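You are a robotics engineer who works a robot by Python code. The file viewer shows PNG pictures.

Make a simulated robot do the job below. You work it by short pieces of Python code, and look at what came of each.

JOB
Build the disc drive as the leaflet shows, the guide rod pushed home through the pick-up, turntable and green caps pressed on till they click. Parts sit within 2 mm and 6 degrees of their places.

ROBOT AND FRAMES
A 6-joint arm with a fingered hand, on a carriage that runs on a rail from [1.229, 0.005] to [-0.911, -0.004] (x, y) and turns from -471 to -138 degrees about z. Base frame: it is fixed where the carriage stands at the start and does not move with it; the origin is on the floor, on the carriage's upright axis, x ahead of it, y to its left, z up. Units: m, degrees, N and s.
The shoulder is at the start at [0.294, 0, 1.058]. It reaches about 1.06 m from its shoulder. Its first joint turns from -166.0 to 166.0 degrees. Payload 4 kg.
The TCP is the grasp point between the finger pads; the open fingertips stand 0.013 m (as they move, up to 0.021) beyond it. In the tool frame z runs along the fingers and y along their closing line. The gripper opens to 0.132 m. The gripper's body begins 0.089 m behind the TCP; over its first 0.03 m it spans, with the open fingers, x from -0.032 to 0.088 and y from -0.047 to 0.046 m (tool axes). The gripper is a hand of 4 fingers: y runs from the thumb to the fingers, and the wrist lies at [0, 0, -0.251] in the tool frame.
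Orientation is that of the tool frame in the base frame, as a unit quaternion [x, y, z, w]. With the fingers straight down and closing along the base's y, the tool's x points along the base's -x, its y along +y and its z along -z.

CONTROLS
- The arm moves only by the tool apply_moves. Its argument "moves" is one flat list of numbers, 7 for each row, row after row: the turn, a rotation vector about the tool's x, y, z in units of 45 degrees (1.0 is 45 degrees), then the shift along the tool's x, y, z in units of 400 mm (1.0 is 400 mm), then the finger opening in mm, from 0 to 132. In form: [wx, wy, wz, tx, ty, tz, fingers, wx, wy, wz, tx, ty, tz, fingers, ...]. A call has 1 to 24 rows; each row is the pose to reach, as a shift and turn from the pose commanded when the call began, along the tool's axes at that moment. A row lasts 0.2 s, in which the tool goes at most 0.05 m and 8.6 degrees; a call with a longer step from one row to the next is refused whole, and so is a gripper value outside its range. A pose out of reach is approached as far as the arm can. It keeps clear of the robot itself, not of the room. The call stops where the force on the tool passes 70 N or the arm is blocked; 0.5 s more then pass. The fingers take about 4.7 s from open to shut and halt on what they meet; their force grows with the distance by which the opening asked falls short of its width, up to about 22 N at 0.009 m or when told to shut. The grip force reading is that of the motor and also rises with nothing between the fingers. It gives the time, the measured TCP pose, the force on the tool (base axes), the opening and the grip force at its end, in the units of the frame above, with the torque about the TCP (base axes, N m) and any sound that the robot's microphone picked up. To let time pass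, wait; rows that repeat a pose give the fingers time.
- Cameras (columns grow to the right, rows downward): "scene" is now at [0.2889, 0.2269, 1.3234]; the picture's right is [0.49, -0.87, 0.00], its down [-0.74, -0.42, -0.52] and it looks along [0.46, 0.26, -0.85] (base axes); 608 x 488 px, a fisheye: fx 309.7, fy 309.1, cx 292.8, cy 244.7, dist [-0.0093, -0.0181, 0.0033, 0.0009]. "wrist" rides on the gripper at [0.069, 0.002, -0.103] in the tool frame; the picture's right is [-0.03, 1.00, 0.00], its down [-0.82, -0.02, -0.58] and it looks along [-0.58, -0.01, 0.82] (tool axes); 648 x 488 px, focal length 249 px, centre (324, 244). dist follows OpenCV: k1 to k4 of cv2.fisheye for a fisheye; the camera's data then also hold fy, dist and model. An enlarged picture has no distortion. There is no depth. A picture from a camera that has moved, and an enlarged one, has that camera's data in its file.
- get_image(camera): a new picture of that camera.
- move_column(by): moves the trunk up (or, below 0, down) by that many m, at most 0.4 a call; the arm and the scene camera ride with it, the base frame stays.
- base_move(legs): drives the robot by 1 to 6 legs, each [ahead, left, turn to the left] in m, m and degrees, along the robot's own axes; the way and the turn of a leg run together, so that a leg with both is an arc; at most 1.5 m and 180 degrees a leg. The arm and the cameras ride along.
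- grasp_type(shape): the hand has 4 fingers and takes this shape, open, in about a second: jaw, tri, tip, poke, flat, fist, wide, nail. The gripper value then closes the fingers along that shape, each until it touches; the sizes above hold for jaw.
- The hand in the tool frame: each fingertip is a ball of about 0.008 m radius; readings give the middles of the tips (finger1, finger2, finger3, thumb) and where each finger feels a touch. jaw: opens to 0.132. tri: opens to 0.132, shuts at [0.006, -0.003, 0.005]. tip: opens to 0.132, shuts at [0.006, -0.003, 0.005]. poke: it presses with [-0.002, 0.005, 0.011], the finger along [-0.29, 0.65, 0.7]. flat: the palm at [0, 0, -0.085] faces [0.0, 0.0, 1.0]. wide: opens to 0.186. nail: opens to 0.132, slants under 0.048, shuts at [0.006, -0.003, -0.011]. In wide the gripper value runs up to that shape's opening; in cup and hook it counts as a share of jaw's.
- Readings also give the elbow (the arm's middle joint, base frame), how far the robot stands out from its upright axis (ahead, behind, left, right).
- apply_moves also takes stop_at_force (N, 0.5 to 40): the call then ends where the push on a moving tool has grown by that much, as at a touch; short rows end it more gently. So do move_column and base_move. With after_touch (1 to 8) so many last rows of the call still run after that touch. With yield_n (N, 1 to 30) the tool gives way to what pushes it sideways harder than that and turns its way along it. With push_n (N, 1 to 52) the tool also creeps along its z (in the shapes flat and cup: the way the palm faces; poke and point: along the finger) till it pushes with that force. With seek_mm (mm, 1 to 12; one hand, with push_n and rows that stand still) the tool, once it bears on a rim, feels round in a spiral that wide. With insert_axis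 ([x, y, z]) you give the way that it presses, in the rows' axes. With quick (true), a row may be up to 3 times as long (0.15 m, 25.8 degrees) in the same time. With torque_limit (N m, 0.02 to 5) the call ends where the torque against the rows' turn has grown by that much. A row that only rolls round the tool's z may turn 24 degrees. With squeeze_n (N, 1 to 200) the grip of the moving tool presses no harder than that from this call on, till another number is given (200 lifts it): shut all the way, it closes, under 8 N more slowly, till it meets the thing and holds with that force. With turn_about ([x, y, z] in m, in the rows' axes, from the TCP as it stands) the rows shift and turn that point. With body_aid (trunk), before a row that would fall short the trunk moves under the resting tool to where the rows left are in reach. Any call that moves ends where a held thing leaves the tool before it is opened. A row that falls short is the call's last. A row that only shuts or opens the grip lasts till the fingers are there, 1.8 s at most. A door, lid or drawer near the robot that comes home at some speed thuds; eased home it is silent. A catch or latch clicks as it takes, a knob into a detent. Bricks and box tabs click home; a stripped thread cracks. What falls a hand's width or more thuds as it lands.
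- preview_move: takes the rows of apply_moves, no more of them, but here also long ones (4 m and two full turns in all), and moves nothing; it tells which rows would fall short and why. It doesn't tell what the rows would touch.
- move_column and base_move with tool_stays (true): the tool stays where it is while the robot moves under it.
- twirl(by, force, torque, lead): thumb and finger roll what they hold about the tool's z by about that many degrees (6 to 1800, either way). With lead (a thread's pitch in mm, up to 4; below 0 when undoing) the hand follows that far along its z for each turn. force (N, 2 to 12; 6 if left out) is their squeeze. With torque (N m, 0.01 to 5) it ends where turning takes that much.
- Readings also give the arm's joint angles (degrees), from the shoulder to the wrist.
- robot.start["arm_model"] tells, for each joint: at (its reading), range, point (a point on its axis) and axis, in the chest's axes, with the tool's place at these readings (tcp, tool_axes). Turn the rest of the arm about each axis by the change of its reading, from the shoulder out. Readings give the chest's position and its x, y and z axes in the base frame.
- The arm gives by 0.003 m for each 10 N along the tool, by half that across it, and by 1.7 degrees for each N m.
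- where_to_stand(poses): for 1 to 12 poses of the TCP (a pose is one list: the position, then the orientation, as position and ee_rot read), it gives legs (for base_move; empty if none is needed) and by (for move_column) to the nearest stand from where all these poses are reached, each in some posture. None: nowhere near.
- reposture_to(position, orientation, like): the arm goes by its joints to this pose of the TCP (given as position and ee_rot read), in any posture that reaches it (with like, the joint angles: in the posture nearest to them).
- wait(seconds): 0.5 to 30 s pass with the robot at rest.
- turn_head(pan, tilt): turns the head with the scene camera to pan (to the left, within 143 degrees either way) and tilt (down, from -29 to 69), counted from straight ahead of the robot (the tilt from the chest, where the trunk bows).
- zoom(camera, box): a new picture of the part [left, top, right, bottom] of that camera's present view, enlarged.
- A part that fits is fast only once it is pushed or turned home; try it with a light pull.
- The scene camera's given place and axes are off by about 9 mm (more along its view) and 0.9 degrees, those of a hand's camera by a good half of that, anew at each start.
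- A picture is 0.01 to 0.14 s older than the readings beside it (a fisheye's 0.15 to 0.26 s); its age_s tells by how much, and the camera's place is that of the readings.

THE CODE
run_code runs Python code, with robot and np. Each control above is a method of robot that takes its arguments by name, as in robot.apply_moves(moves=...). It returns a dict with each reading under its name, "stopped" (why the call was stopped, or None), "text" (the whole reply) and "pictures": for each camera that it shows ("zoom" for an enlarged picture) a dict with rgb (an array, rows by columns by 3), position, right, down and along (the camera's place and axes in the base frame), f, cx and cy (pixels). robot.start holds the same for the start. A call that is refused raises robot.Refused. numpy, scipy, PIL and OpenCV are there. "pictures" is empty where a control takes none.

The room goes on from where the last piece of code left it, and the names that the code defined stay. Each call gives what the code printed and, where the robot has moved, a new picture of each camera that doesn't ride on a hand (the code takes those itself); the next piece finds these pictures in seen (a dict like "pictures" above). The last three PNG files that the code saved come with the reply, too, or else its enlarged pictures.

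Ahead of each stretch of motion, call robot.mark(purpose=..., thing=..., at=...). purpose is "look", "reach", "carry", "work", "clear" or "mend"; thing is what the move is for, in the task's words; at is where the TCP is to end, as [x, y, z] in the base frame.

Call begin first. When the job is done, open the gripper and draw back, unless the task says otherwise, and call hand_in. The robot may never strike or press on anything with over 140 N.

Request:
begin()

```text
The code runs in /workdir/runs/start0.
time_s: 0.0
position: [0.0036, 0.3742, 1.1476]
ee_rot: [0.0, 1.0, -0.001, 0.0]
force: [-1.1, -0.5, 0.7]
wrist_torque: [0.03, 0.0, -0.03]
opening: 0.1321
gripper_force: 0.0
shape: jaw
fingertips: [[0.0182, 0.0738, 0.0051], [-0.0181, 0.0744, 0.0052], [-0.0171, -0.0733, 0.0049], [0.0185, -0.0738, 0.0049]]
joint angles: [-127.7, 8.5, 0.0, 98.8, 0.0, 72.7, 37.8]
elbow: [0.233, 0.0822, 1.4708]
trunk travel left (down, up): [-0.373, 0.255]
robot x, y, heading: [-0.0, -0.0006, -0.0]
stands out: [1.46, 1.141, 0.457, 0.238]
chest position: [0.2941, 0.001, 1.0575]
chest axes: [[1.0, 0.0, 0.0], [0.0, 1.0, 0.0], [0.0, 0.0, 1.0]]
head pan, tilt: [29.4, 58.5]
at 0 s; pictures: scene
```

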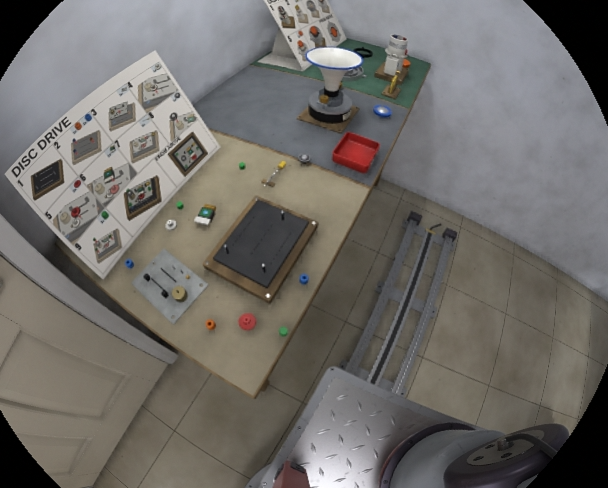

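```python
print(robot.start.keys())
print(robot.start['arm_model'])
p=robot.start['pictures']['scene']
print({k:v for k,v in p.items() if k!='rgb'})
from PIL import Image
def Z(box,name,cam='scene'):
    r=robot.zoom(camera=cam,box=box)
    q=r['pictures']['zoom']
    Image.fromarray(q['rgb']).save(name+'.png')
    return q
q=Z([0,40,230,285],'leaf')
print({k:v for k,v in q.items() if k!='rgb'},q['rgb'].shape)
q2=Z([110,140,340,350],'parts')
```

```text
dict_keys(['stopped', 'text', 'time_s', 'position', 'ee_rot', 'force', 'wrist_torque', 'opening', 'gripper_force', 'shape', 'fingertips', 'joint angles', 'elbow', 'trunk travel left (down, up)', 'robot x, y, heading', 'stands out', 'chest position', 'chest axes', 'head pan, tilt', 'pictures', 'arm_model'])
{'at': [-127.75, 8.49, 0.0, 98.77, 0.0, 72.74, 37.76], 'range': [[-164.0, 164.0], [-84.0, 118.0], [0.0, 0.0], [2.0, 147.0], [-164.0, 164.0], [-115.0, 115.0], [-172.0, 172.0]], 'point': [[0.0, 0.0, -0.1625], [0.0, 0.0, 0.0], [-0.0115, 0.0149, 0.1258], [-0.0626, 0.0808, 0.4134], [-0.1402, 0.1811, 0.416], [-0.2897, 0.3741, 0.3401], [-0.2897, 0.3741, 0.2701]], 'axis': [[0.0, 0.0, -1.0], [-0.7907, -0.6122, 0.0], [0.0, 0.0, 0.0], [-0.7907, -0.6122, 0.0], [-0.5846, 0.7551, -0.2968], [-0.7907, -0.6122, 0.0], [0.0, 0.0, -1.0]], 'slides': [False, False, False, False, False, False, False], 'tcp': [-0.2897, 0.3741, 0.0888], 'tool_axes': [[-1.0, 0.0001, 0.0], [0.0001, 1.0, 0.0], [0.0, 0.0, -1.0]]}
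{'position': array([0.2889, 0.2269, 1.3234]), 'right': array([ 0.4911, -0.8711,  0.    ]), 'down': array([-0.7428, -0.4187, -0.5224]), 'along': array([ 0.4551,  0.2565, -0.8527]), 'f': 309.7, 'cx': 292.8, 'cy': 244.7, 'fy': 309.1, 'dist': array([-0.0093, -0.0181,  0.0033,  0.0009]), 'model': 'fisheye', 'age_s': 0.227}
{'position': array([0.2889, 0.2269, 1.3234]), 'right': array([ 0.4911, -0.8711,  0.    ]), 'down': array([-0.7428, -0.4187, -0.5224]), 'along': array([ 0.4551,  0.2565, -0.8527]), 'f': 259.2, 'cx': 555.6, 'cy': 555.6, 'age_s': 0.227} (608, 608, 3)
at 0 s; pictures: leaf.png, parts.png
```

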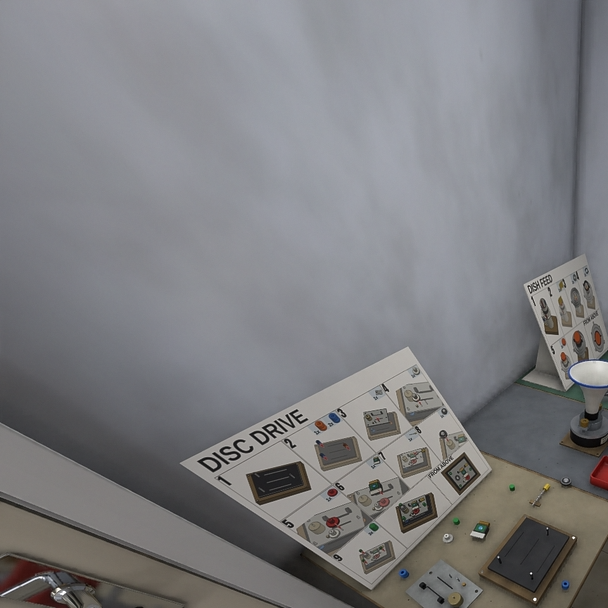

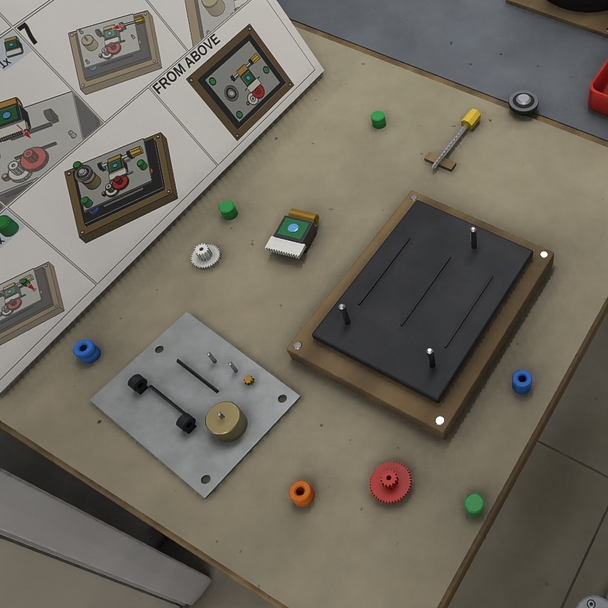

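```python
import cv2
from scipy.spatial.transform import Rotation as R
def ray(q,u,v):
    if q.get('model')=='fisheye':
        K=np.array([[q['f'],0,q['cx']],[0,q['fy'],q['cy']],[0,0,1]])
        xy=cv2.fisheye.undistortPoints(np.array([[[u,v]]],float),K,np.array(q['dist']))[0,0]
    else:
        xy=[(u-q['cx'])/q['f'],(v-q['cy'])/q['f']]
    d=np.array(q['right'])*xy[0]+np.array(q['down'])*xy[1]+np.array(q['along'])
    return d/np.linalg.norm(d)
def onz(q,u,v,z):
    d=ray(q,u,v);o=np.array(q['position']);return o+d*(z-o[2])/d[2]
def proj(q,P):
    P=np.asarray(P,float);sh=P.shape[:-1]
    d=P.reshape(-1,3)-np.array(q['position'])
    c=d@np.array([q['right'],q['down'],q['along']]).T
    xy=c[:,:2]/c[:,2:]
    if q.get('model')=='fisheye':
        K=np.array([[q['f'],0,q['cx']],[0,q['fy'],q['cy']],[0,0,1]])
        uv=cv2.fisheye.distortPoints(xy[None],K,np.array(q['dist']))[0]
    else:
        uv=xy*q['f']+[q['cx'],q['cy']]
    return uv.reshape(sh+(2,))
S0=robot.start['pictures']['scene']
LZ=[]
for (cx,cy) in [(50,175),(88,143),(125,112),(158,85),(75,215),(110,182),(148,143),(182,120),(105,245),(140,198),(186,155)]:
    r=robot.zoom(camera='scene',box=[max(cx-36,0),cy-36,cx+36,cy+36]); q=r['pictures']['zoom'];LZ.append(q)
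    print(q['f'],q['cx'],q['cy'],q['along'],q['rgb'].shape)
for i in range(3): Image.fromarray(LZ[i]['rgb']).save(f'l{i}.png')
```

```text
1000.7 1409.4 637.1 [ 0.4551  0.2565 -0.8527] (608, 608, 3)
1214.0 1361.7 841.0 [ 0.4551  0.2565 -0.8527] (608, 608, 3)
1390.0 1264.3 1069.3 [ 0.4551  0.2565 -0.8527] (608, 608, 3)
1443.1 1099.4 1244.2 [ 0.4551  0.2565 -0.8527] (608, 608, 3)
1339.4 1504.9 480.6 [ 0.4551  0.2565 -0.8527] (608, 608, 3)
1546.5 1406.5 694.5 [ 0.4551  0.2565 -0.8527] (608, 608, 3)
1713.9 1248.0 973.8 [ 0.4551  0.2565 -0.8527] (608, 608, 3)
1824.3 1063.0 1157.9 [ 0.4551  0.2565 -0.8527] (608, 608, 3)
1667.8 1501.2 302.0 [ 0.4551  0.2565 -0.8527] (608, 608, 3)
1846.5 1341.2 632.1 [ 0.4551  0.2565 -0.8527] (608, 608, 3)
2037.2 1087.5 965.5 [ 0.4551  0.2565 -0.8527] (608, 608, 3)
at 0 s; pictures: l0.png, l1.png, l2.png
```

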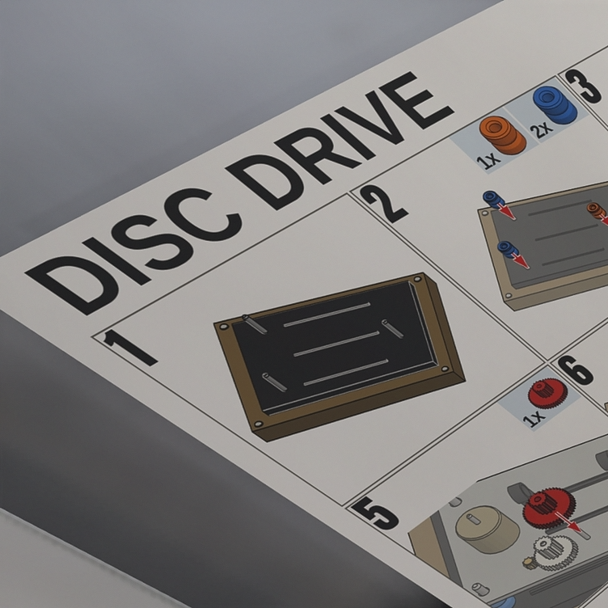

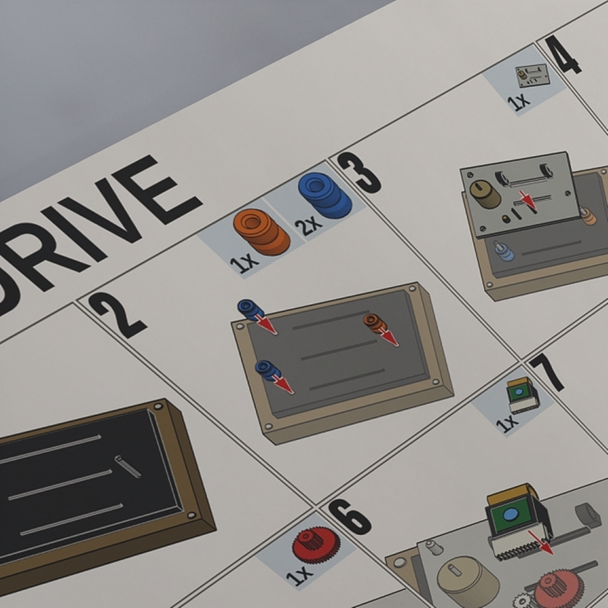

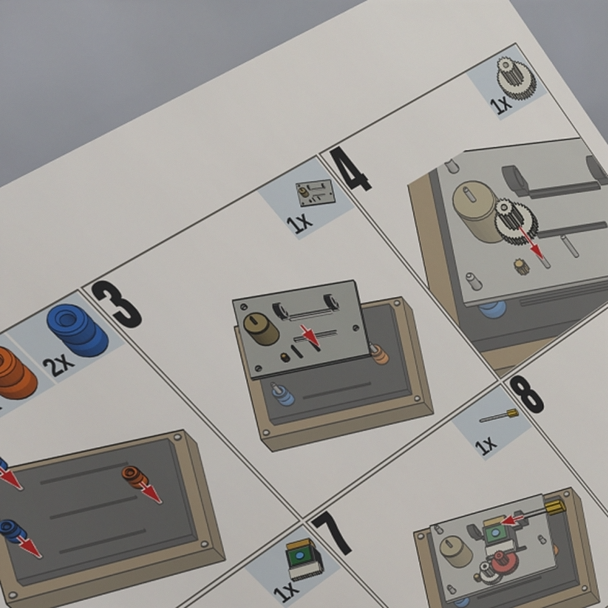

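```python
q=Z([0,40,230,285],'tmp')
# corners of leaflet in that zoom: TL,TR,BR,BL
c=np.array([[180,463],[408,347],[492,470],[372,590]],float)
cn=(c-[q['cx'],q['cy']])/q['f']
W,H=2400,1800
Hm=cv2.getPerspectiveTransform(np.float32([[0,0],[W,0],[W,H],[0,H]]),np.float32(cn))
gx,gy=np.meshgrid(np.arange(W),np.arange(H))
n=cv2.perspectiveTransform(np.stack([gx,gy],-1).astype(np.float32),Hm)
out=np.zeros((H,W,3),np.uint8);best=np.full((H,W),1e9)
for z in LZ:
    u=n[...,0]*z['f']+z['cx'];v=n[...,1]*z['f']+z['cy']
    im=cv2.remap(z['rgb'],u.astype(np.float32),v.astype(np.float32),cv2.INTER_CUBIC)
    d=np.maximum(abs(u-304),abs(v-304));m=(d<303)&(d<best)
    out[m]=im[m];best[m]=d[m]
LEAF=out
Image.fromarray(out[150:750]).save('a.png');Image.fromarray(out[680:1280]).save('b.png');Image.fromarray(out[1200:]).save('c.png')
```

```text
at 0 s; pictures: tmp.png
```

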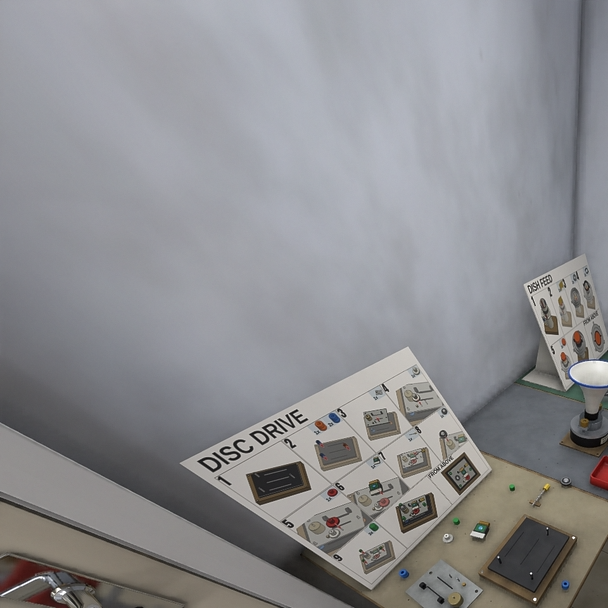

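View /workdir/runs/start0/a.png

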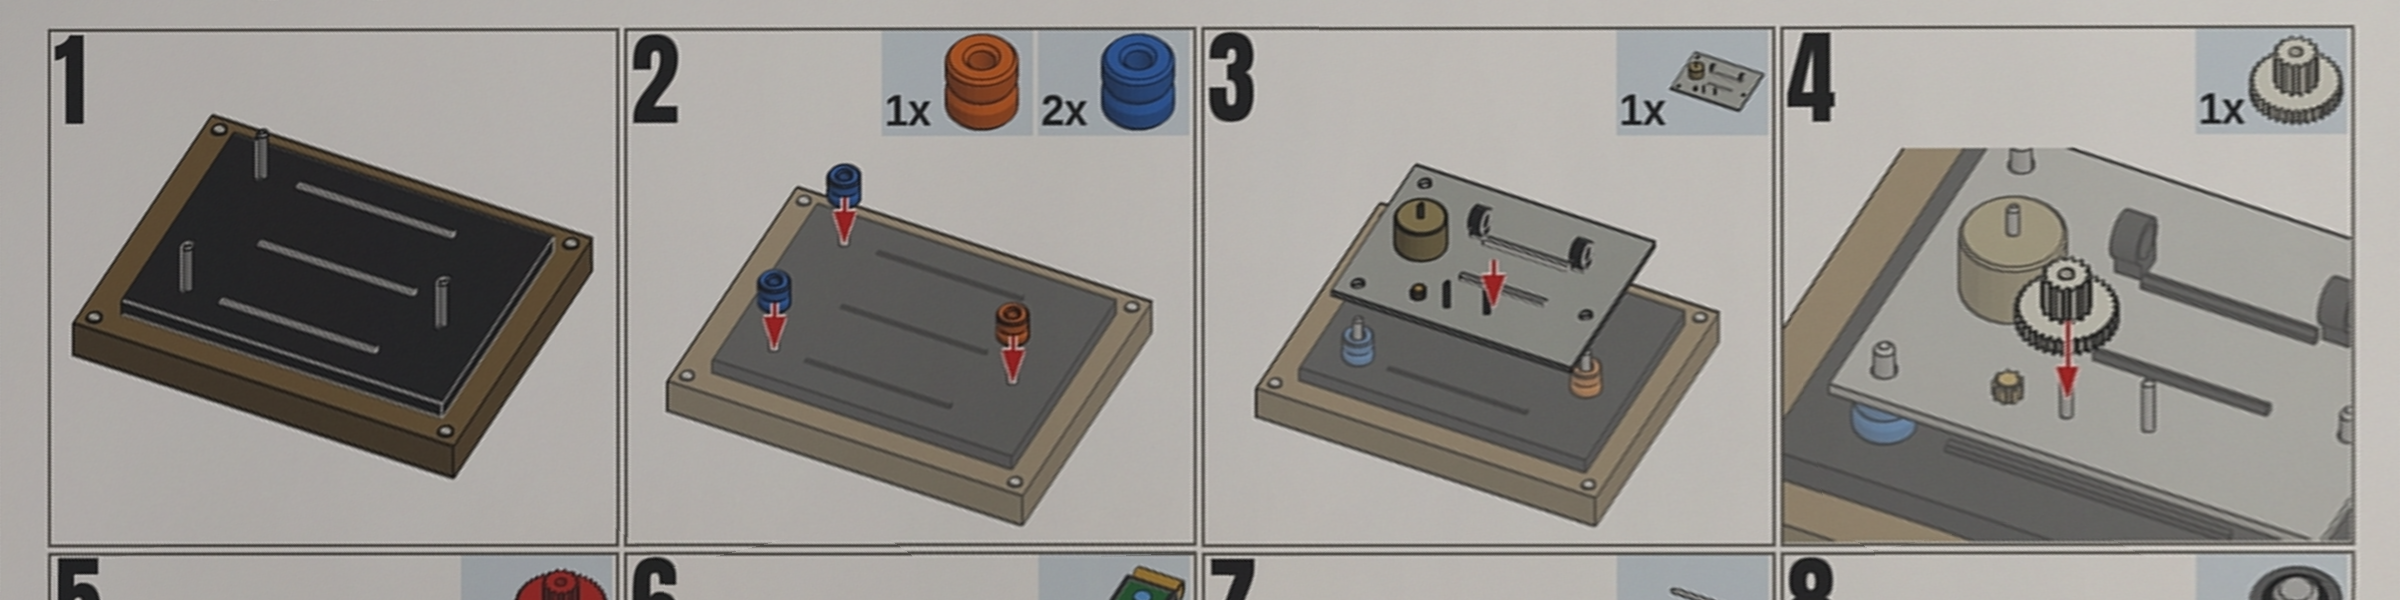

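View /workdir/runs/start0/b.png

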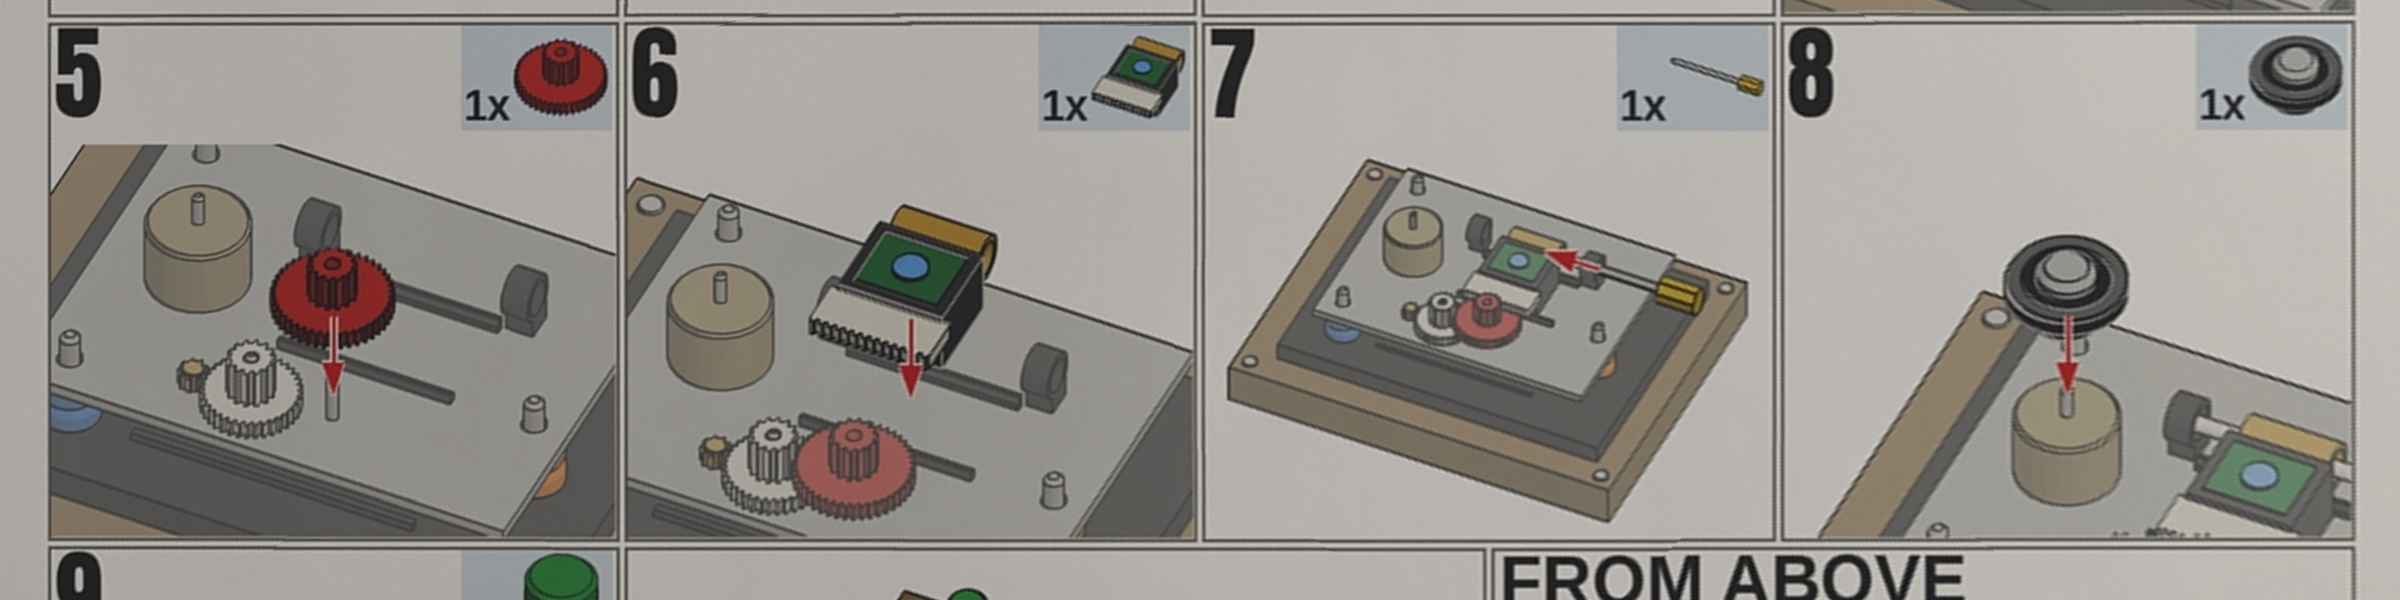

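View /workdir/runs/start0/c.png

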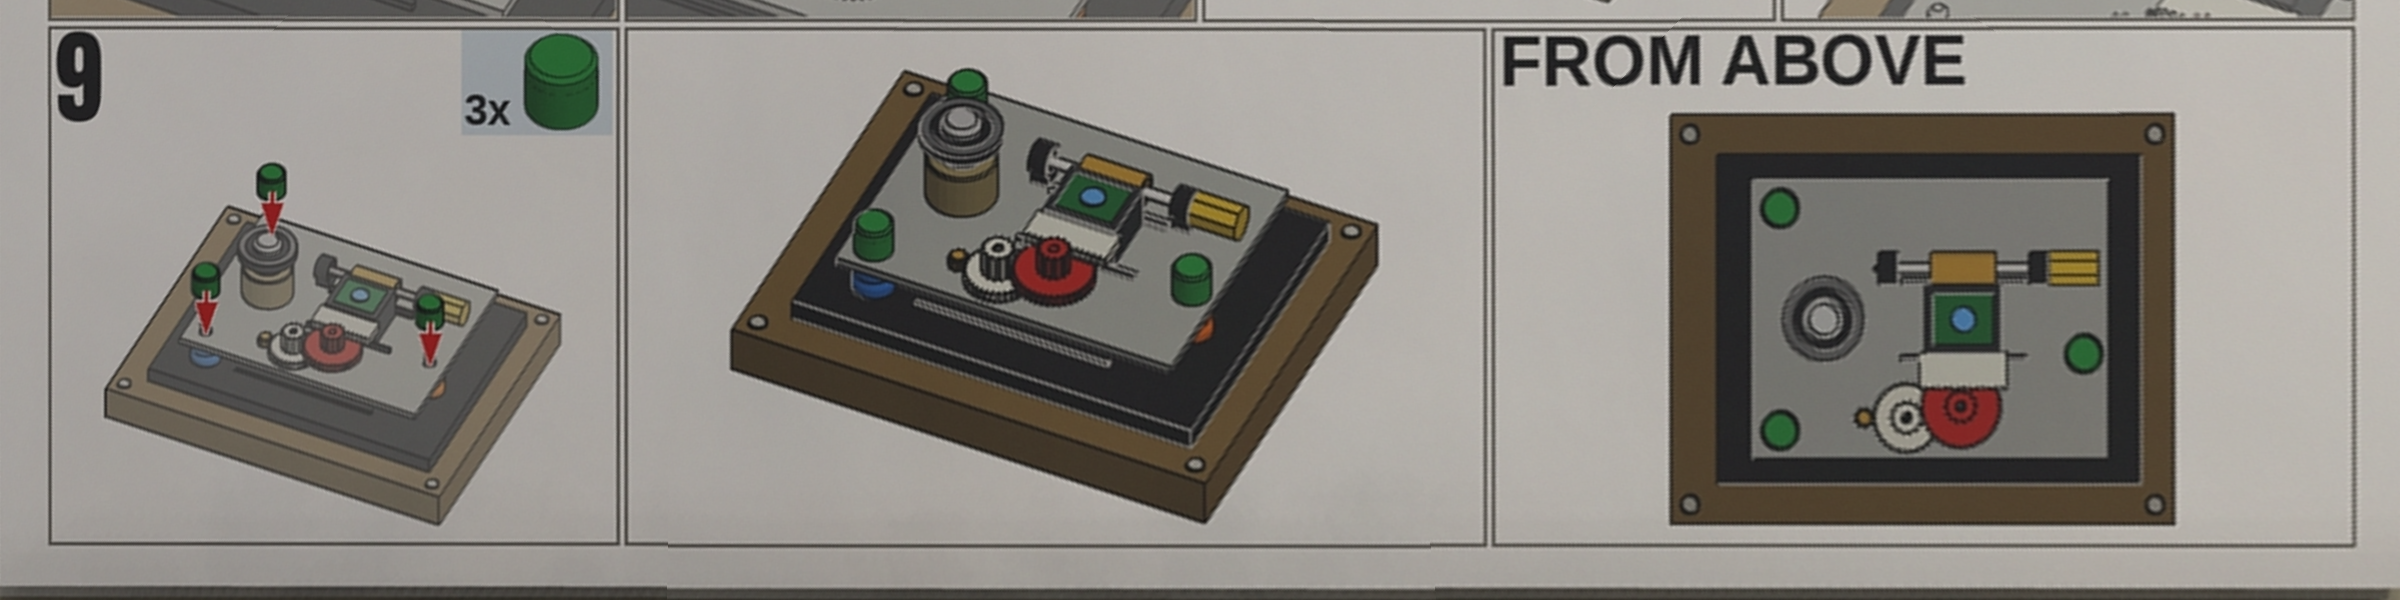

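```python
W0=robot.get_image(camera='wrist')['pictures']['wrist']
print({k:v for k,v in W0.items() if k!='rgb'})
Image.fromarray(W0['rgb']).save('w0.png')
def ZC(cx,cy,h,name=None,cam='scene'):
    r=robot.zoom(camera=cam,box=[int(cx-h),int(cy-h),int(cx+h),int(cy+h)]);q=r['pictures']['zoom']
    if name: Image.fromarray(q['rgb']).save(name+'.png')
    return q
A_deck=ZC(171,286,42,'deck')
A_base=ZC(261,250,62,'base')
```

```text
{'position': array([-0.0655,  0.3772,  1.2507]), 'right': array([ 2.540e-02,  9.997e-01, -4.000e-04]), 'down': array([ 0.8156, -0.0205,  0.5781]), 'along': array([ 0.5779, -0.015 , -0.8159]), 'f': 249.0, 'cx': 324.0, 'cy': 244.0, 'age_s': 0.027}
at 0 s; pictures: w0.png, deck.png, base.png
```

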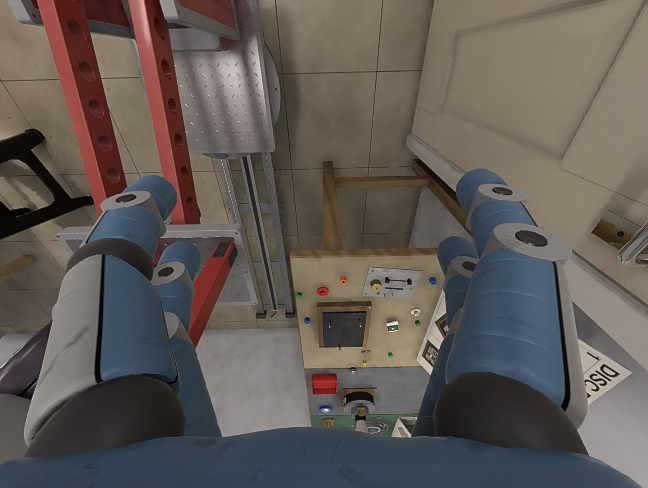

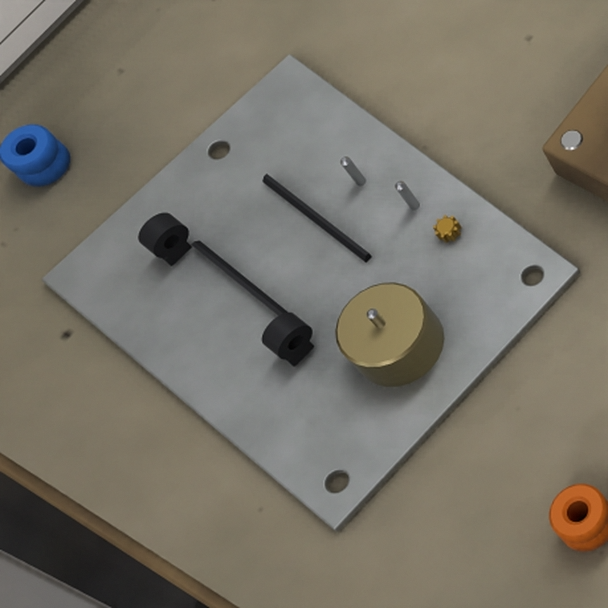

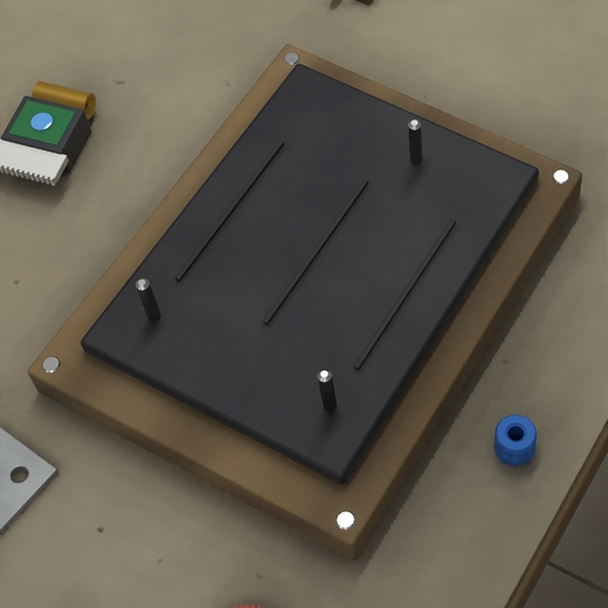

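```python
A_pick=ZC(192,215,32,'pick')
A_rod=ZC(276,170,42,'rod')
A_red=ZC(248,315,46,'red')
```

```text
at 0 s; pictures: pick.png, rod.png, red.png
```

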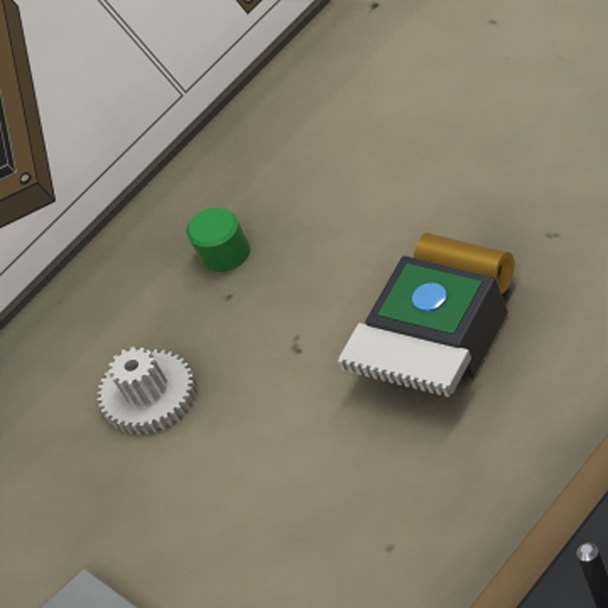

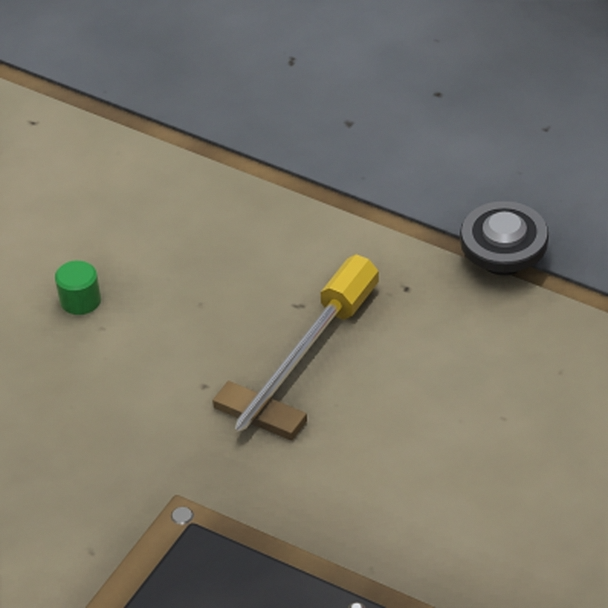

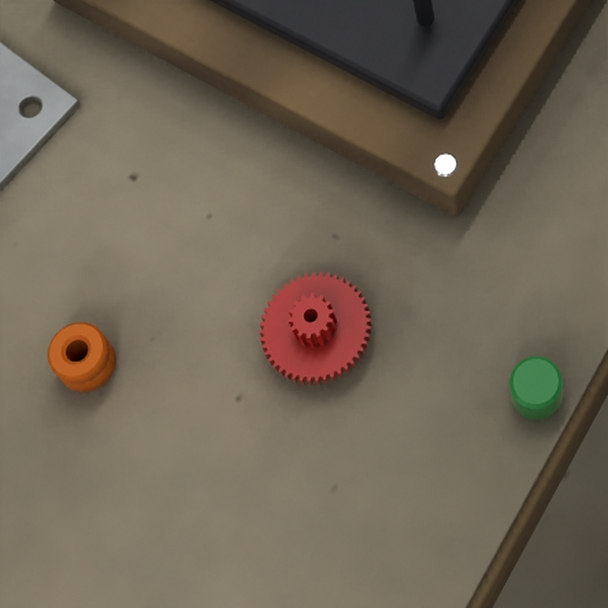

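```python
B0=ZC(365,320,76,'wz0','wrist')
B1=ZC(335,315,46,'wz1','wrist')
B2=ZC(395,305,46,'wz2','wrist')
```

```text
at 0 s; pictures: wz0.png, wz1.png, wz2.png
```

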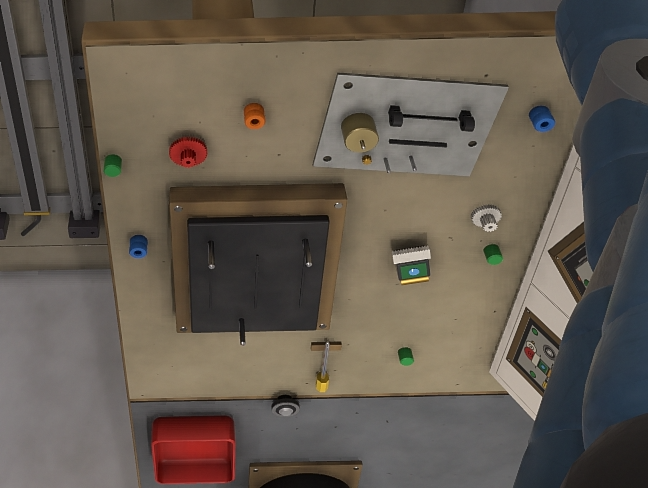

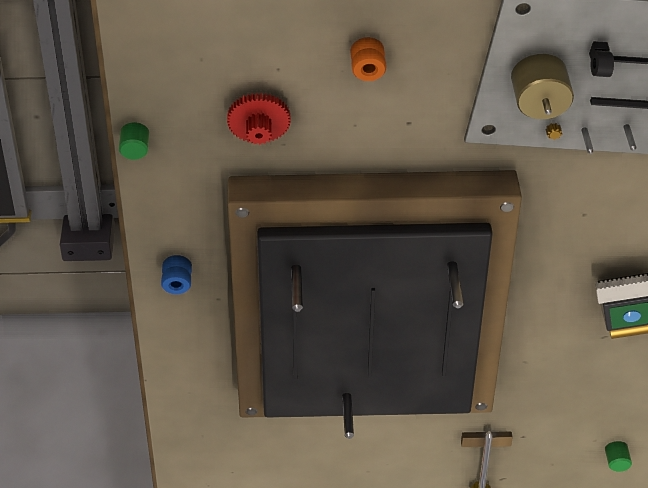

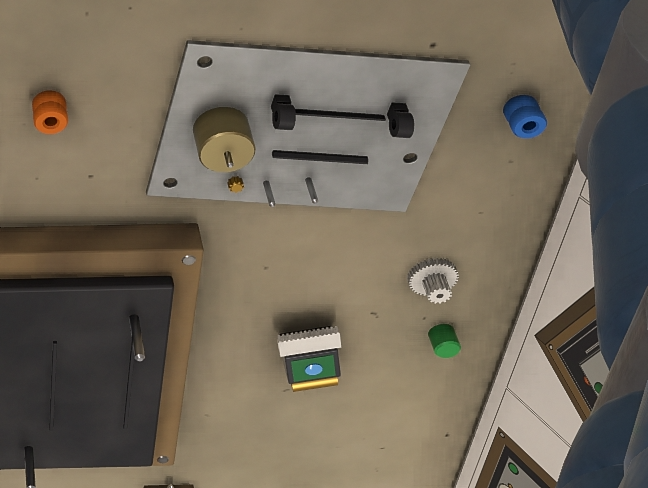

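```python
def tri(obs):
    A=np.zeros((3,3));b=np.zeros(3)
    for q,u,v in obs:
        d=ray(q,u,v);M=np.eye(3)-np.outer(d,d);A+=M;b+=M@np.array(q['position'])
    P=np.linalg.solve(A,b)
    e=[np.linalg.norm(np.cross(ray(q,u,v),P-q['position']))*1000 for q,u,v in obs]
    return P,np.round(e,1)
np.set_printoptions(precision=4,suppress=True,linewidth=160)
F={
'postA':[(A_base,324.5,376),(B1,297,308)],
'postB':[(A_base,142,285),(B1,458,304)],
'postC':[(A_base,414.5,124.5),(B1,349,434.5)],
's1':[(A_base,345.5,519.5),(B1,243,212.5)],
's2':[(A_base,50.5,364.5),(B1,506.5,207.5)],
's3':[(A_base,292,58.5),(B1,481.5,406.5)],
's4':[(A_base,561,176),(B1,251,412)],
'blue1':[(A_base,516,432),(B1,176,285)],
'blue2':[(A_deck,25,146.5),(B2,529,126)],
'orange':[(A_red,76.5,350),(B1,369,68.5)],
'red':[(A_red,310.5,316),(B1,259,135.5)],
'g1':[(A_red,536,381),(B1,133,149)],
'g2':[(A_pick,212,227),(B2,447,348)],
'g3':[(A_rod,76,276),(B1,620,464)],
'white':[(A_pick,131.5,365.5),(B2,440,296)],
'lens':[(A_pick,429,296),(B2,313.5,369.5)],
'hA':[(A_deck,532,275),(B2,170,182.5)],
'hB':[(A_deck,337,481),(B2,205,62)],
'hC':[(A_deck,218.5,149.5),(B2,410,158)],
'spindle':[(A_deck,372,314),(B2,229.5,165)],
'pin1':[(A_deck,400,185),(B2,271.5,205)],
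'pin2':[(A_deck,345,160),(B2,315,201)],
'pinion':[(A_deck,446,227),(B2,236,186)],
'd1':[(A_deck,579,268),(B2,147,195)],
'd2':[(A_deck,336,530),(B2,187,42)],
'd3':[(A_deck,42,281),(B2,470,63)],
'd4':[(A_deck,290,55),(B2,406,211)],
'turn':[(A_rod,504,223),(B0,286,410)],
'rodtip':[(A_rod,237,431),(B1,488.5,425)],
}
for k,o in F.items(): print(k,*tri(o))
```

```text
postA [0.4727 0.3832 0.8601] [5.6 5.6]
postB [0.4701 0.4603 0.8625] [6.8 6.8]
postC [0.5858 0.4109 0.8583] [7.8 7.8]
s1 [0.4401 0.3573 0.8283] [4.6 4.6]
s2 [0.4357 0.4847 0.8338] [6.7 6.7]
s3 [0.6084 0.4866 0.83  ] [8.7 8.7]
s4 [0.6142 0.3577 0.8257] [7.3 7.3]
blue1 [0.5041 0.3209 0.8213] [5.2 5.2]
blue2 [0.351  0.6273 0.8351] [7.7 7.7]
orange [0.3458 0.416  0.8286] [4.4 4.4]
red [0.3843 0.3661 0.8304] [3.9 3.9]
g1 [0.4016 0.3058 0.8208] [3.4 3.4]
g2 [0.5169 0.627  0.8287] [9.8 9.8]
g3 [0.6797 0.5748 0.8255] [10.7 10.7]
white [0.4692 0.6124 0.8326] [8.7 8.7]
lens [0.5257 0.558  0.833 ] [8.8 8.8]
hA [0.3975 0.4748 0.8189] [6.1 6.1]
hB [0.3196 0.4831 0.8214] [5. 5.]
hC [0.3816 0.5841 0.8229] [7.5 7.5]
spindle [0.3599 0.4944 0.8445] [5.9 5.9]
pin1 [0.3976 0.5197 0.8347] [6.8 6.8]
pin2 [0.3958 0.5396 0.8347] [7.1 7.1]
pinion [0.396  0.505  0.8237] [6.5 6.5]
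d1 [0.4068 0.4646 0.8176] [5.8 5.8]
d2 [0.3089 0.4746 0.8203] [4.8 4.8]
d3 [0.3223 0.5985 0.8242] [6.8 6.8]
d4 [0.4192 0.5894 0.8212] [7.7 7.7]
turn [0.7757 0.4625 0.822 ] [11.5 11.5]
rodtip [0.6572 0.4979 0.8127] [10.7 10.7]
at 0 s; pictures: none, as the robot has not moved
```

```python
def RY(yaw,tilt=None):
    # tool down; yaw 0 = start orientation (camera on -x side)
    return R.from_euler('z',yaw,degrees=True)*R.from_quat([0,1,0,0])
def pose(p,yaw): return [float(x) for x in p]+[float(x) for x in RY(yaw).as_quat()]
PP={'orange':([0.346,0.416,0.83],0),'C':([0.586,0.411,0.86],0),'blue1':([0.504,0.321,0.83],0),'A':([0.473,0.383,0.86],0),'blue2':([0.351,0.627,0.83],0),
'deck':([0.36,0.494,0.83],83),'white':([0.469,0.612,0.83],0),'red':([0.384,0.366,0.83],0),'rod':([0.72,0.5,0.83],0),'turn':([0.776,0.462,0.83],0),'g1':([0.40,0.306,0.83],0),'g3':([0.68,0.575,0.83],0)}
for k,(p,y) in PP.items():
    print(k,robot.where_to_stand(poses=[pose(p,y)])['text'])
print(robot.where_to_stand(poses=[pose(*v) for v in PP.values()])['text'])
print(B1['f'],B1['cx'],B1['cy'])
print(robot.start['text'])
```

```text
orange legs: []
by: 0.1
C legs: []
by: 0.0
blue1 legs: []
by: 0.0
A legs: []
by: 0.0
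blue2 legs: []
by: 0.0
deck legs: []
by: 0.1
white legs: []
by: 0.0
red legs: []
by: 0.1
rod legs: [[0.0711, 0.0003, 0.0]]
by: 0.0
turn legs: [[0.0711, 0.0003, 0.0]]
by: 0.0
g1 legs: []
by: 0.1
g3 legs: [[0.0, 0.0, 15.0]]
by: 0.0
legs: [[-0.0789, -0.0003, 0.0], [0.0, 0.0, 15.0]]
by: -0.1
1320.9 265.7 -132.6
time_s: 0.0
position: [0.0036, 0.3742, 1.1476]
ee_rot: [0.0, 1.0, -0.001, 0.0]
force: [-1.1, -0.5, 0.7]
wrist_torque: [0.03, 0.0, -0.03]
opening: 0.1321
gripper_force: 0.0
shape: jaw
fingertips: [[0.0182, 0.0738, 0.0051], [-0.0181, 0.0744, 0.0052], [-0.0171, -0.0733, 0.0049], [0.0185, -0.0738, 0.0049]]
joint angles: [-127.7, 8.5, 0.0, 98.8, 0.0, 72.7, 37.8]
elbow: [0.233, 0.0822, 1.4708]
trunk travel left (down, up): [-0.373, 0.255]
robot x, y, heading: [-0.0, -0.0006, -0.0]
stands out: [1.46, 1.141, 0.457, 0.238]
chest position: [0.2941, 0.001, 1.0575]
chest axes: [[1.0, 0.0, 0.0], [0.0, 1.0, 0.0], [0.0, 0.0, 1.0]]
head pan, tilt: [29.4, 58.5]
at 0 s; pictures: scene
```

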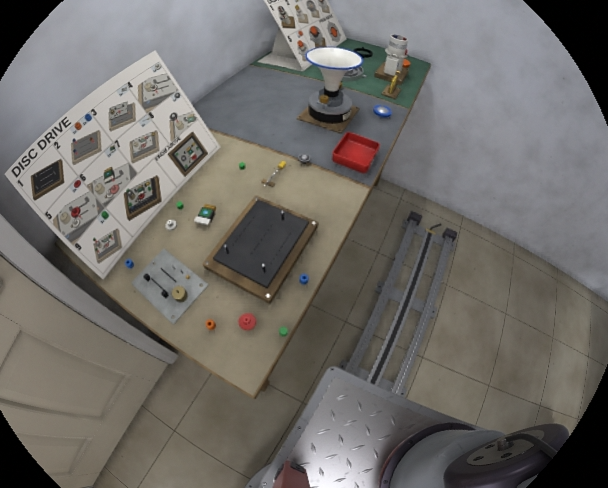

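```python
CMD={'p':np.array([0.0044,0.3751,1.1463]),'R':RY(0),'g':132.}
def row(p,Rr,g,base=None):
    b=base or CMD
    w=(b['R'].inv()*Rr).as_rotvec(degrees=True)/45
    t=b['R'].inv().apply(np.array(p)-b['p'])/0.4
    return [float(x) for x in list(w)+list(t)+[g]]
for k,(p,y) in PP.items():
    try:
        r=robot.preview_move(moves=row(np.array(p)+[0,0,0.12],RY(y),40)+row(p,RY(y),40))
        print(k,r['text'])
    except Exception as e: print(k,e)
```

```text
orange would fall short: row 1, 2 (row 1: the arm would meet the robot's body; short by 0.275 m and 0.0 degrees; the last pose is in reach with the trunk moved by 0.1 m; with body_aid the robot looks for a place from which the rows are in reach)
fingertips at the last pose, as now bent (base frame): [[0.328, 0.489, 0.825], [0.364, 0.489, 0.825], [0.363, 0.341, 0.825], [0.327, 0.341, 0.825]]
C would fall short: row 1, 2 (row 1: the arm would meet the robot's body; short by 0.476 m and 0.0 degrees; another posture of the arm reaches the last pose; with body_aid the robot looks for a place from which the rows are in reach)
fingertips at the last pose, as now bent (base frame): [[0.568, 0.484, 0.855], [0.604, 0.484, 0.855], [0.603, 0.336, 0.855], [0.567, 0.336, 0.855]]
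blue1 would fall short: row 1, 2 (row 1: the arm would meet the robot's body; short by 0.421 m and 0.0 degrees; another posture of the arm reaches the last pose; with body_aid the robot looks for a place from which the rows are in reach)
fingertips at the last pose, as now bent (base frame): [[0.485, 0.394, 0.825], [0.521, 0.394, 0.825], [0.521, 0.246, 0.825], [0.485, 0.246, 0.825]]
A would fall short: row 1, 2 (row 1: the arm would meet the robot's body; short by 0.374 m and 0.0 degrees; another posture of the arm reaches the last pose; with body_aid the robot looks for a place from which the rows are in reach)
fingertips at the last pose, as now bent (base frame): [[0.455, 0.456, 0.855], [0.491, 0.456, 0.855], [0.49, 0.308, 0.855], [0.454, 0.308, 0.855]]
blue2 would fall short: row 1, 2 (row 1: the arm would meet the robot's body; short by 0.324 m and 0.0 degrees; another posture of the arm reaches the last pose; with body_aid the robot looks for a place from which the rows are in reach)
fingertips at the last pose, as now bent (base frame): [[0.333, 0.7, 0.825], [0.369, 0.7, 0.825], [0.369, 0.552, 0.825], [0.333, 0.552, 0.825]]
deck would fall short: row 1, 2 (row 1: the arm would meet the robot's body; short by 0.291 m and 57.0 degrees; the last pose is in reach with the trunk moved by 0.1 m; with body_aid the robot looks for a place from which the rows are in reach)
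fingertips at the last pose, as now bent (base frame): [[0.284, 0.484, 0.825], [0.288, 0.52, 0.825], [0.435, 0.502, 0.825], [0.431, 0.466, 0.825]]
white would fall short: row 1, 2 (row 1: the arm would meet the robot's body; short by 0.404 m and 0.0 degrees; another posture of the arm reaches the last pose; with body_aid the robot looks for a place from which the rows are in reach)
fingertips at the last pose, as now bent (base frame): [[0.451, 0.685, 0.825], [0.487, 0.685, 0.825], [0.487, 0.537, 0.825], [0.451, 0.537, 0.825]]
red would fall short: row 1, 2 (row 1: the arm would meet the robot's body; short by 0.31 m and 0.0 degrees; the last pose is in reach with the trunk moved by 0.1 m; with body_aid the robot looks for a place from which the rows are in reach)
fingertips at the last pose, as now bent (base frame): [[0.366, 0.439, 0.825], [0.402, 0.439, 0.825], [0.401, 0.291, 0.825], [0.365, 0.291, 0.825]]
rod would fall short: row 1, 2 (row 1: the arm would meet the robot's body; short by 0.617 m and 0.0 degrees; another posture of the arm reaches the last pose; with body_aid the robot looks for a place from which the rows are in reach)
fingertips at the last pose, as now bent (base frame): [[0.702, 0.573, 0.825], [0.738, 0.573, 0.825], [0.738, 0.425, 0.825], [0.702, 0.425, 0.825]]
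turn would fall short: row 1, 2 (row 1: the arm would meet the robot's body; short by 0.667 m and 0.0 degrees; another posture of the arm reaches the last pose; with body_aid the robot looks for a place from which the rows are in reach)
fingertips at the last pose, as now bent (base frame): [[0.758, 0.535, 0.825], [0.794, 0.535, 0.825], [0.793, 0.387, 0.825], [0.757, 0.387, 0.825]]
g1 would fall short: row 1, 2 (row 1: the arm would meet the robot's body; short by 0.333 m and 0.0 degrees; the last pose is in reach with the trunk moved by 0.05 m; with body_aid the robot looks for a place from which the rows are in reach)
fingertips at the last pose, as now bent (base frame): [[0.381, 0.379, 0.825], [0.417, 0.379, 0.825], [0.417, 0.231, 0.825], [0.381, 0.231, 0.825]]
g3 would fall short: row 1, 2 (row 1: the arm would meet the robot's body; short by 0.59 m and 0.0 degrees; another posture of the arm reaches the last pose; with body_aid the robot looks for a place from which the rows are in reach)
fingertips at the last pose, as now bent (base frame): [[0.662, 0.648, 0.825], [0.698, 0.648, 0.825], [0.698, 0.5, 0.825], [0.662, 0.5, 0.825]]
at 0 s; pictures: scene
```

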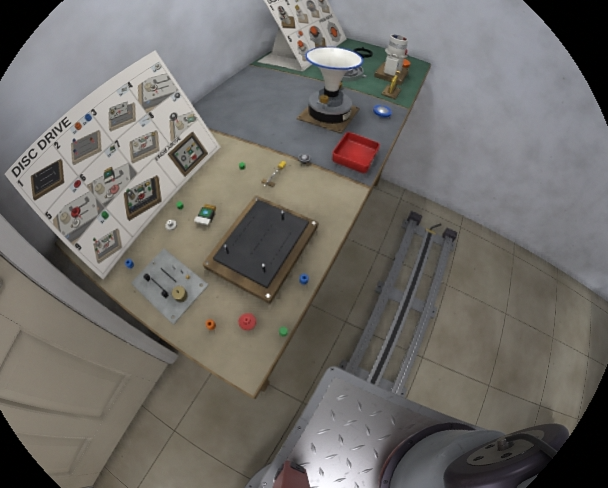

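```python
q=robot.zoom(camera='wrist',box=[30,130,350,370])['pictures']['zoom'];Image.fromarray(q['rgb']).save('m.png')
for uv in [(240,225),(252,303),(58,230),(228,248),(232,262),(216,248)]:
    print(uv,onz(W0,*uv,0.89))
for uv in [(290,256),(440,254),(305,368)]: print('table',onz(W0,*uv,0.815))
for uv in [(254,396),(374,187),(103,279),(220,146)]: print('table/leaflet scene',onz(S0,*uv,0.815))
# how high must the hand go to pass the mast
for z in [1.15,1.2,1.25,1.3]:
  for y in [0.42,0.5]:
    r=robot.preview_move(moves=row([0.1,y,z],RY(0),132)+row([0.3,y+0.03,z],RY(0),132)+row([0.55,y,z],RY(0),132))
    print(z,y,r['text'].split('\n')[0][:140])
```

```text
(240, 225) [0.1472 0.2301 0.89  ]
(252, 303) [0.3404 0.213  0.89  ]
(58, 230) [ 0.1493 -0.083   0.89  ]
(228, 248) [0.1945 0.198  0.89  ]
(232, 262) [0.2269 0.1974 0.89  ]
(216, 248) [0.1939 0.1764 0.89  ]
table [0.2739 0.2929 0.815 ]
table [0.2766 0.6244 0.815 ]
table [0.745  0.2934 0.815 ]
table/leaflet scene [0.2834 0.2947 0.815 ]
table/leaflet scene [0.7844 0.295  0.815 ]
table/leaflet scene [0.2941 0.6817 0.815 ]
table/leaflet scene [0.7279 0.689  0.815 ]
1.15 0.42 would fall short: row 2, 3 (row 2: the arm would meet the robot's body; short by 0.118 m and 0.0 degrees; another posture of the arm reaches
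1.15 0.5 would fall short: row 1, 2, 3 (row 1: the arm would meet the robot's body; short by 0.05 m and 0.0 degrees; another posture of the arm reach
1.2 0.42 every row is in reach
1.2 0.5 would fall short: row 1, 2, 3 (row 1: the arm would meet the robot's body; short by 0.045 m and 0.0 degrees; another posture of the arm reac
1.25 0.42 every row is in reach
1.25 0.5 would fall short: row 1, 2, 3 (row 1: the arm would meet the robot's body; short by 0.051 m and 0.0 degrees; another posture of the arm reac
1.3 0.42 every row is in reach
1.3 0.5 would fall short: row 1, 2, 3 (row 1: the arm would meet the robot's body; short by 0.067 m and 0.0 degrees; another posture of the arm reac
at 0 s; pictures: scene, m.png
```

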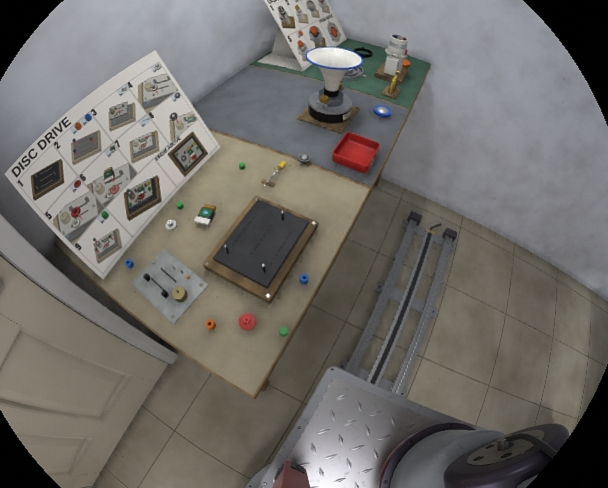

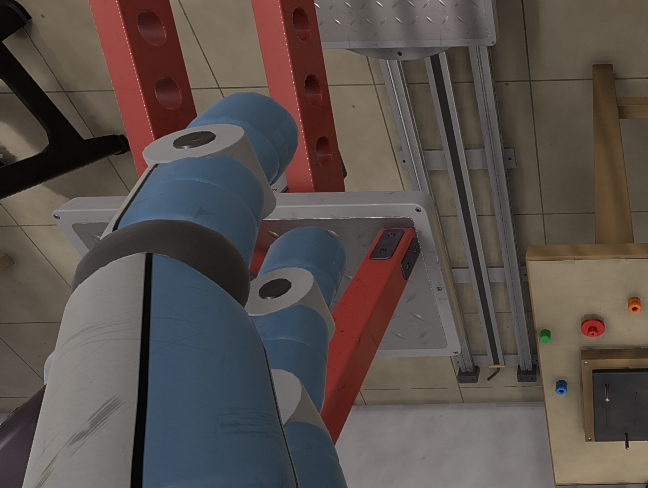

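```python
def test_stand(cx,h,dz,targets):
    out=[]
    for k,(p,y) in targets.items():
        P=R.from_euler('z',-h,degrees=True).apply(np.array(p)-[cx,0,0])-[0,0,dz]
        mv=row([0.1,0.42,1.22],RY(0),132)+row([0.3,0.45,1.22],RY(0),132)+row([0.62,0.33,1.22],RY(0),132)+row([0.65,0.3,1.0],RY((y-h)/2),132)+row(P+[0,0,0.1],RY(y-h),132)+row(P,RY(y-h),132)
        t=robot.preview_move(moves=mv)['text'].split('\n')[0]
        if not t.startswith('every'): out.append((k,t[:110]))
    return out
T={k:(v[0],0) for k,v in PP.items() if k in ['orange','blue2','deck','g1','turn','g3','white']}
for c in [(0,0,0),(-0.05,10,0),(-0.05,10,-0.1),(-0.07,15,0),(-0.07,15,-0.1),(-0.04,15,0)]:
    print(c)
    for o in test_stand(*c,T): print('   ',o)
```

```text
(0, 0, 0)
    ('orange', "would fall short: row 5, 6 (row 5: the arm would meet the robot's body; short by 0.056 m and 0.0 degrees; the ")
    ('blue2', "would fall short: row 5, 6 (row 5: the arm would meet the robot's body; short by 0.212 m and 0.0 degrees; anot")
    ('deck', "would fall short: row 5, 6 (row 5: the arm would meet the robot's body; short by 0.096 m and 0.0 degrees; the ")
    ('g1', "would fall short: row 6 (row 6: the arm would meet the robot's body; short by 0.04 m and 0.0 degrees; the last")
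(-0.05, 10, 0)
    ('g1', 'would fall short: row 6 (row 6: joint 3 at its end (1 is at the shoulder); short by 0.03 m and 0.0 degrees; th')
(-0.05, 10, -0.1)
    ('blue2', "would fall short: row 5, 6 (row 5: the arm would meet the robot's body; short by 0.036 m and 1.0 degrees; anot")
(-0.07, 15, 0)
    ('g1', 'would fall short: row 6 (row 6: joint 3 at its end (1 is at the shoulder); short by 0.06 m and 0.0 degrees; th')
(-0.07, 15, -0.1)
(-0.04, 15, 0)
    ('g1', 'would fall short: row 5, 6 (row 5: joint 3 at its end (1 is at the shoulder); short by 0.005 m and 0.0 degrees')
at 0 s; pictures: scene
```

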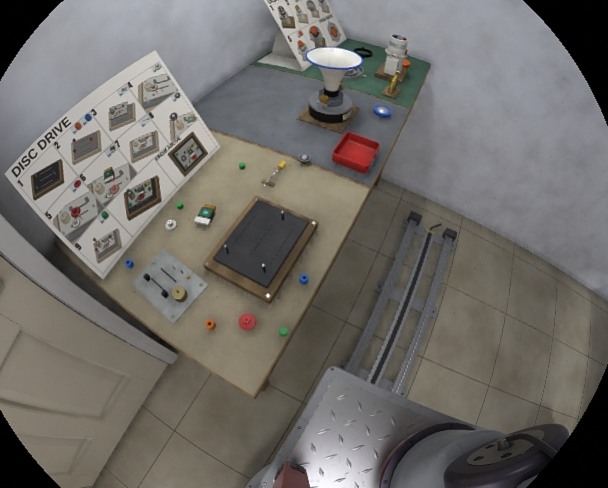

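```python
import time
def mosaic(cam,box,step=90,f=None):
    l,t,r,b=box
    if cam=='scene': tw,th=100,100; f=f or 1900.; Wd,Hd=608,488
    else: tw,th=108,81; f=f or 1494.; Wd,Hd=648,488
    if cam=='wrist' and f<1000: tw,th=216,162
    xs=np.linspace(l,max(l,r-tw),max(1,int(np.ceil((r-l-tw)/(tw*0.92)))+1)).astype(int)
    ys=np.linspace(t,max(t,b-th),max(1,int(np.ceil((b-t-th)/(th*0.92)))+1)).astype(int)
    T=[robot.zoom(camera=cam,box=[int(x),int(y),int(min(x+tw,Wd)),int(min(y+th,Hd))])['pictures']['zoom'] for y in ys for x in xs]
    x0=min(-z['cx']/z['f'] for z in T);x1=max((z['rgb'].shape[1]-z['cx'])/z['f'] for z in T)
    y0=min(-z['cy']/z['f'] for z in T);y1=max((z['rgb'].shape[0]-z['cy'])/z['f'] for z in T)
    W,H=int((x1-x0)*f),int((y1-y0)*f);cx,cy=-x0*f,-y0*f
    out=np.zeros((H,W,3),np.uint8)
    for z in T:
        s=f/z['f'];M=np.array([[s,0,cx-s*z['cx']],[0,s,cy-s*z['cy']]])
        im=cv2.warpAffine(z['rgb'],M,(W,H),flags=cv2.INTER_CUBIC)
        mk=np.zeros(z['rgb'].shape[:2],np.uint8);mk[3:-3,3:-3]=1
        m=cv2.warpAffine(mk,M,(W,H),flags=cv2.INTER_NEAREST)>0
        out[m]=im[m]
    q={k:np.array(T[0][k]) for k in ['position','right','down','along']}
    q.update(rgb=out,f=f,cx=cx,cy=cy,cam=cam)
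    return q
t0=time.time()
V={}
V['s0']=mosaic('scene',[110,140,335,350])
V['w0']=mosaic('wrist',[285,250,450,385])
print(time.time()-t0,V['s0']['rgb'].shape,V['w0']['rgb'].shape)
Image.fromarray(V['s0']['rgb']).save('s0.png');Image.fromarray(V['w0']['rgb']).save('w0.png')
print(tri([(S0,334,58),(W0,366,430)]))
```

```text
7.327744960784912 (1636, 1623, 3) (811, 989, 3)
(array([1.0818, 0.5266, 0.9179]), array([39.3, 39.3]))
at 0 s; pictures: s0.png, w0.png
```

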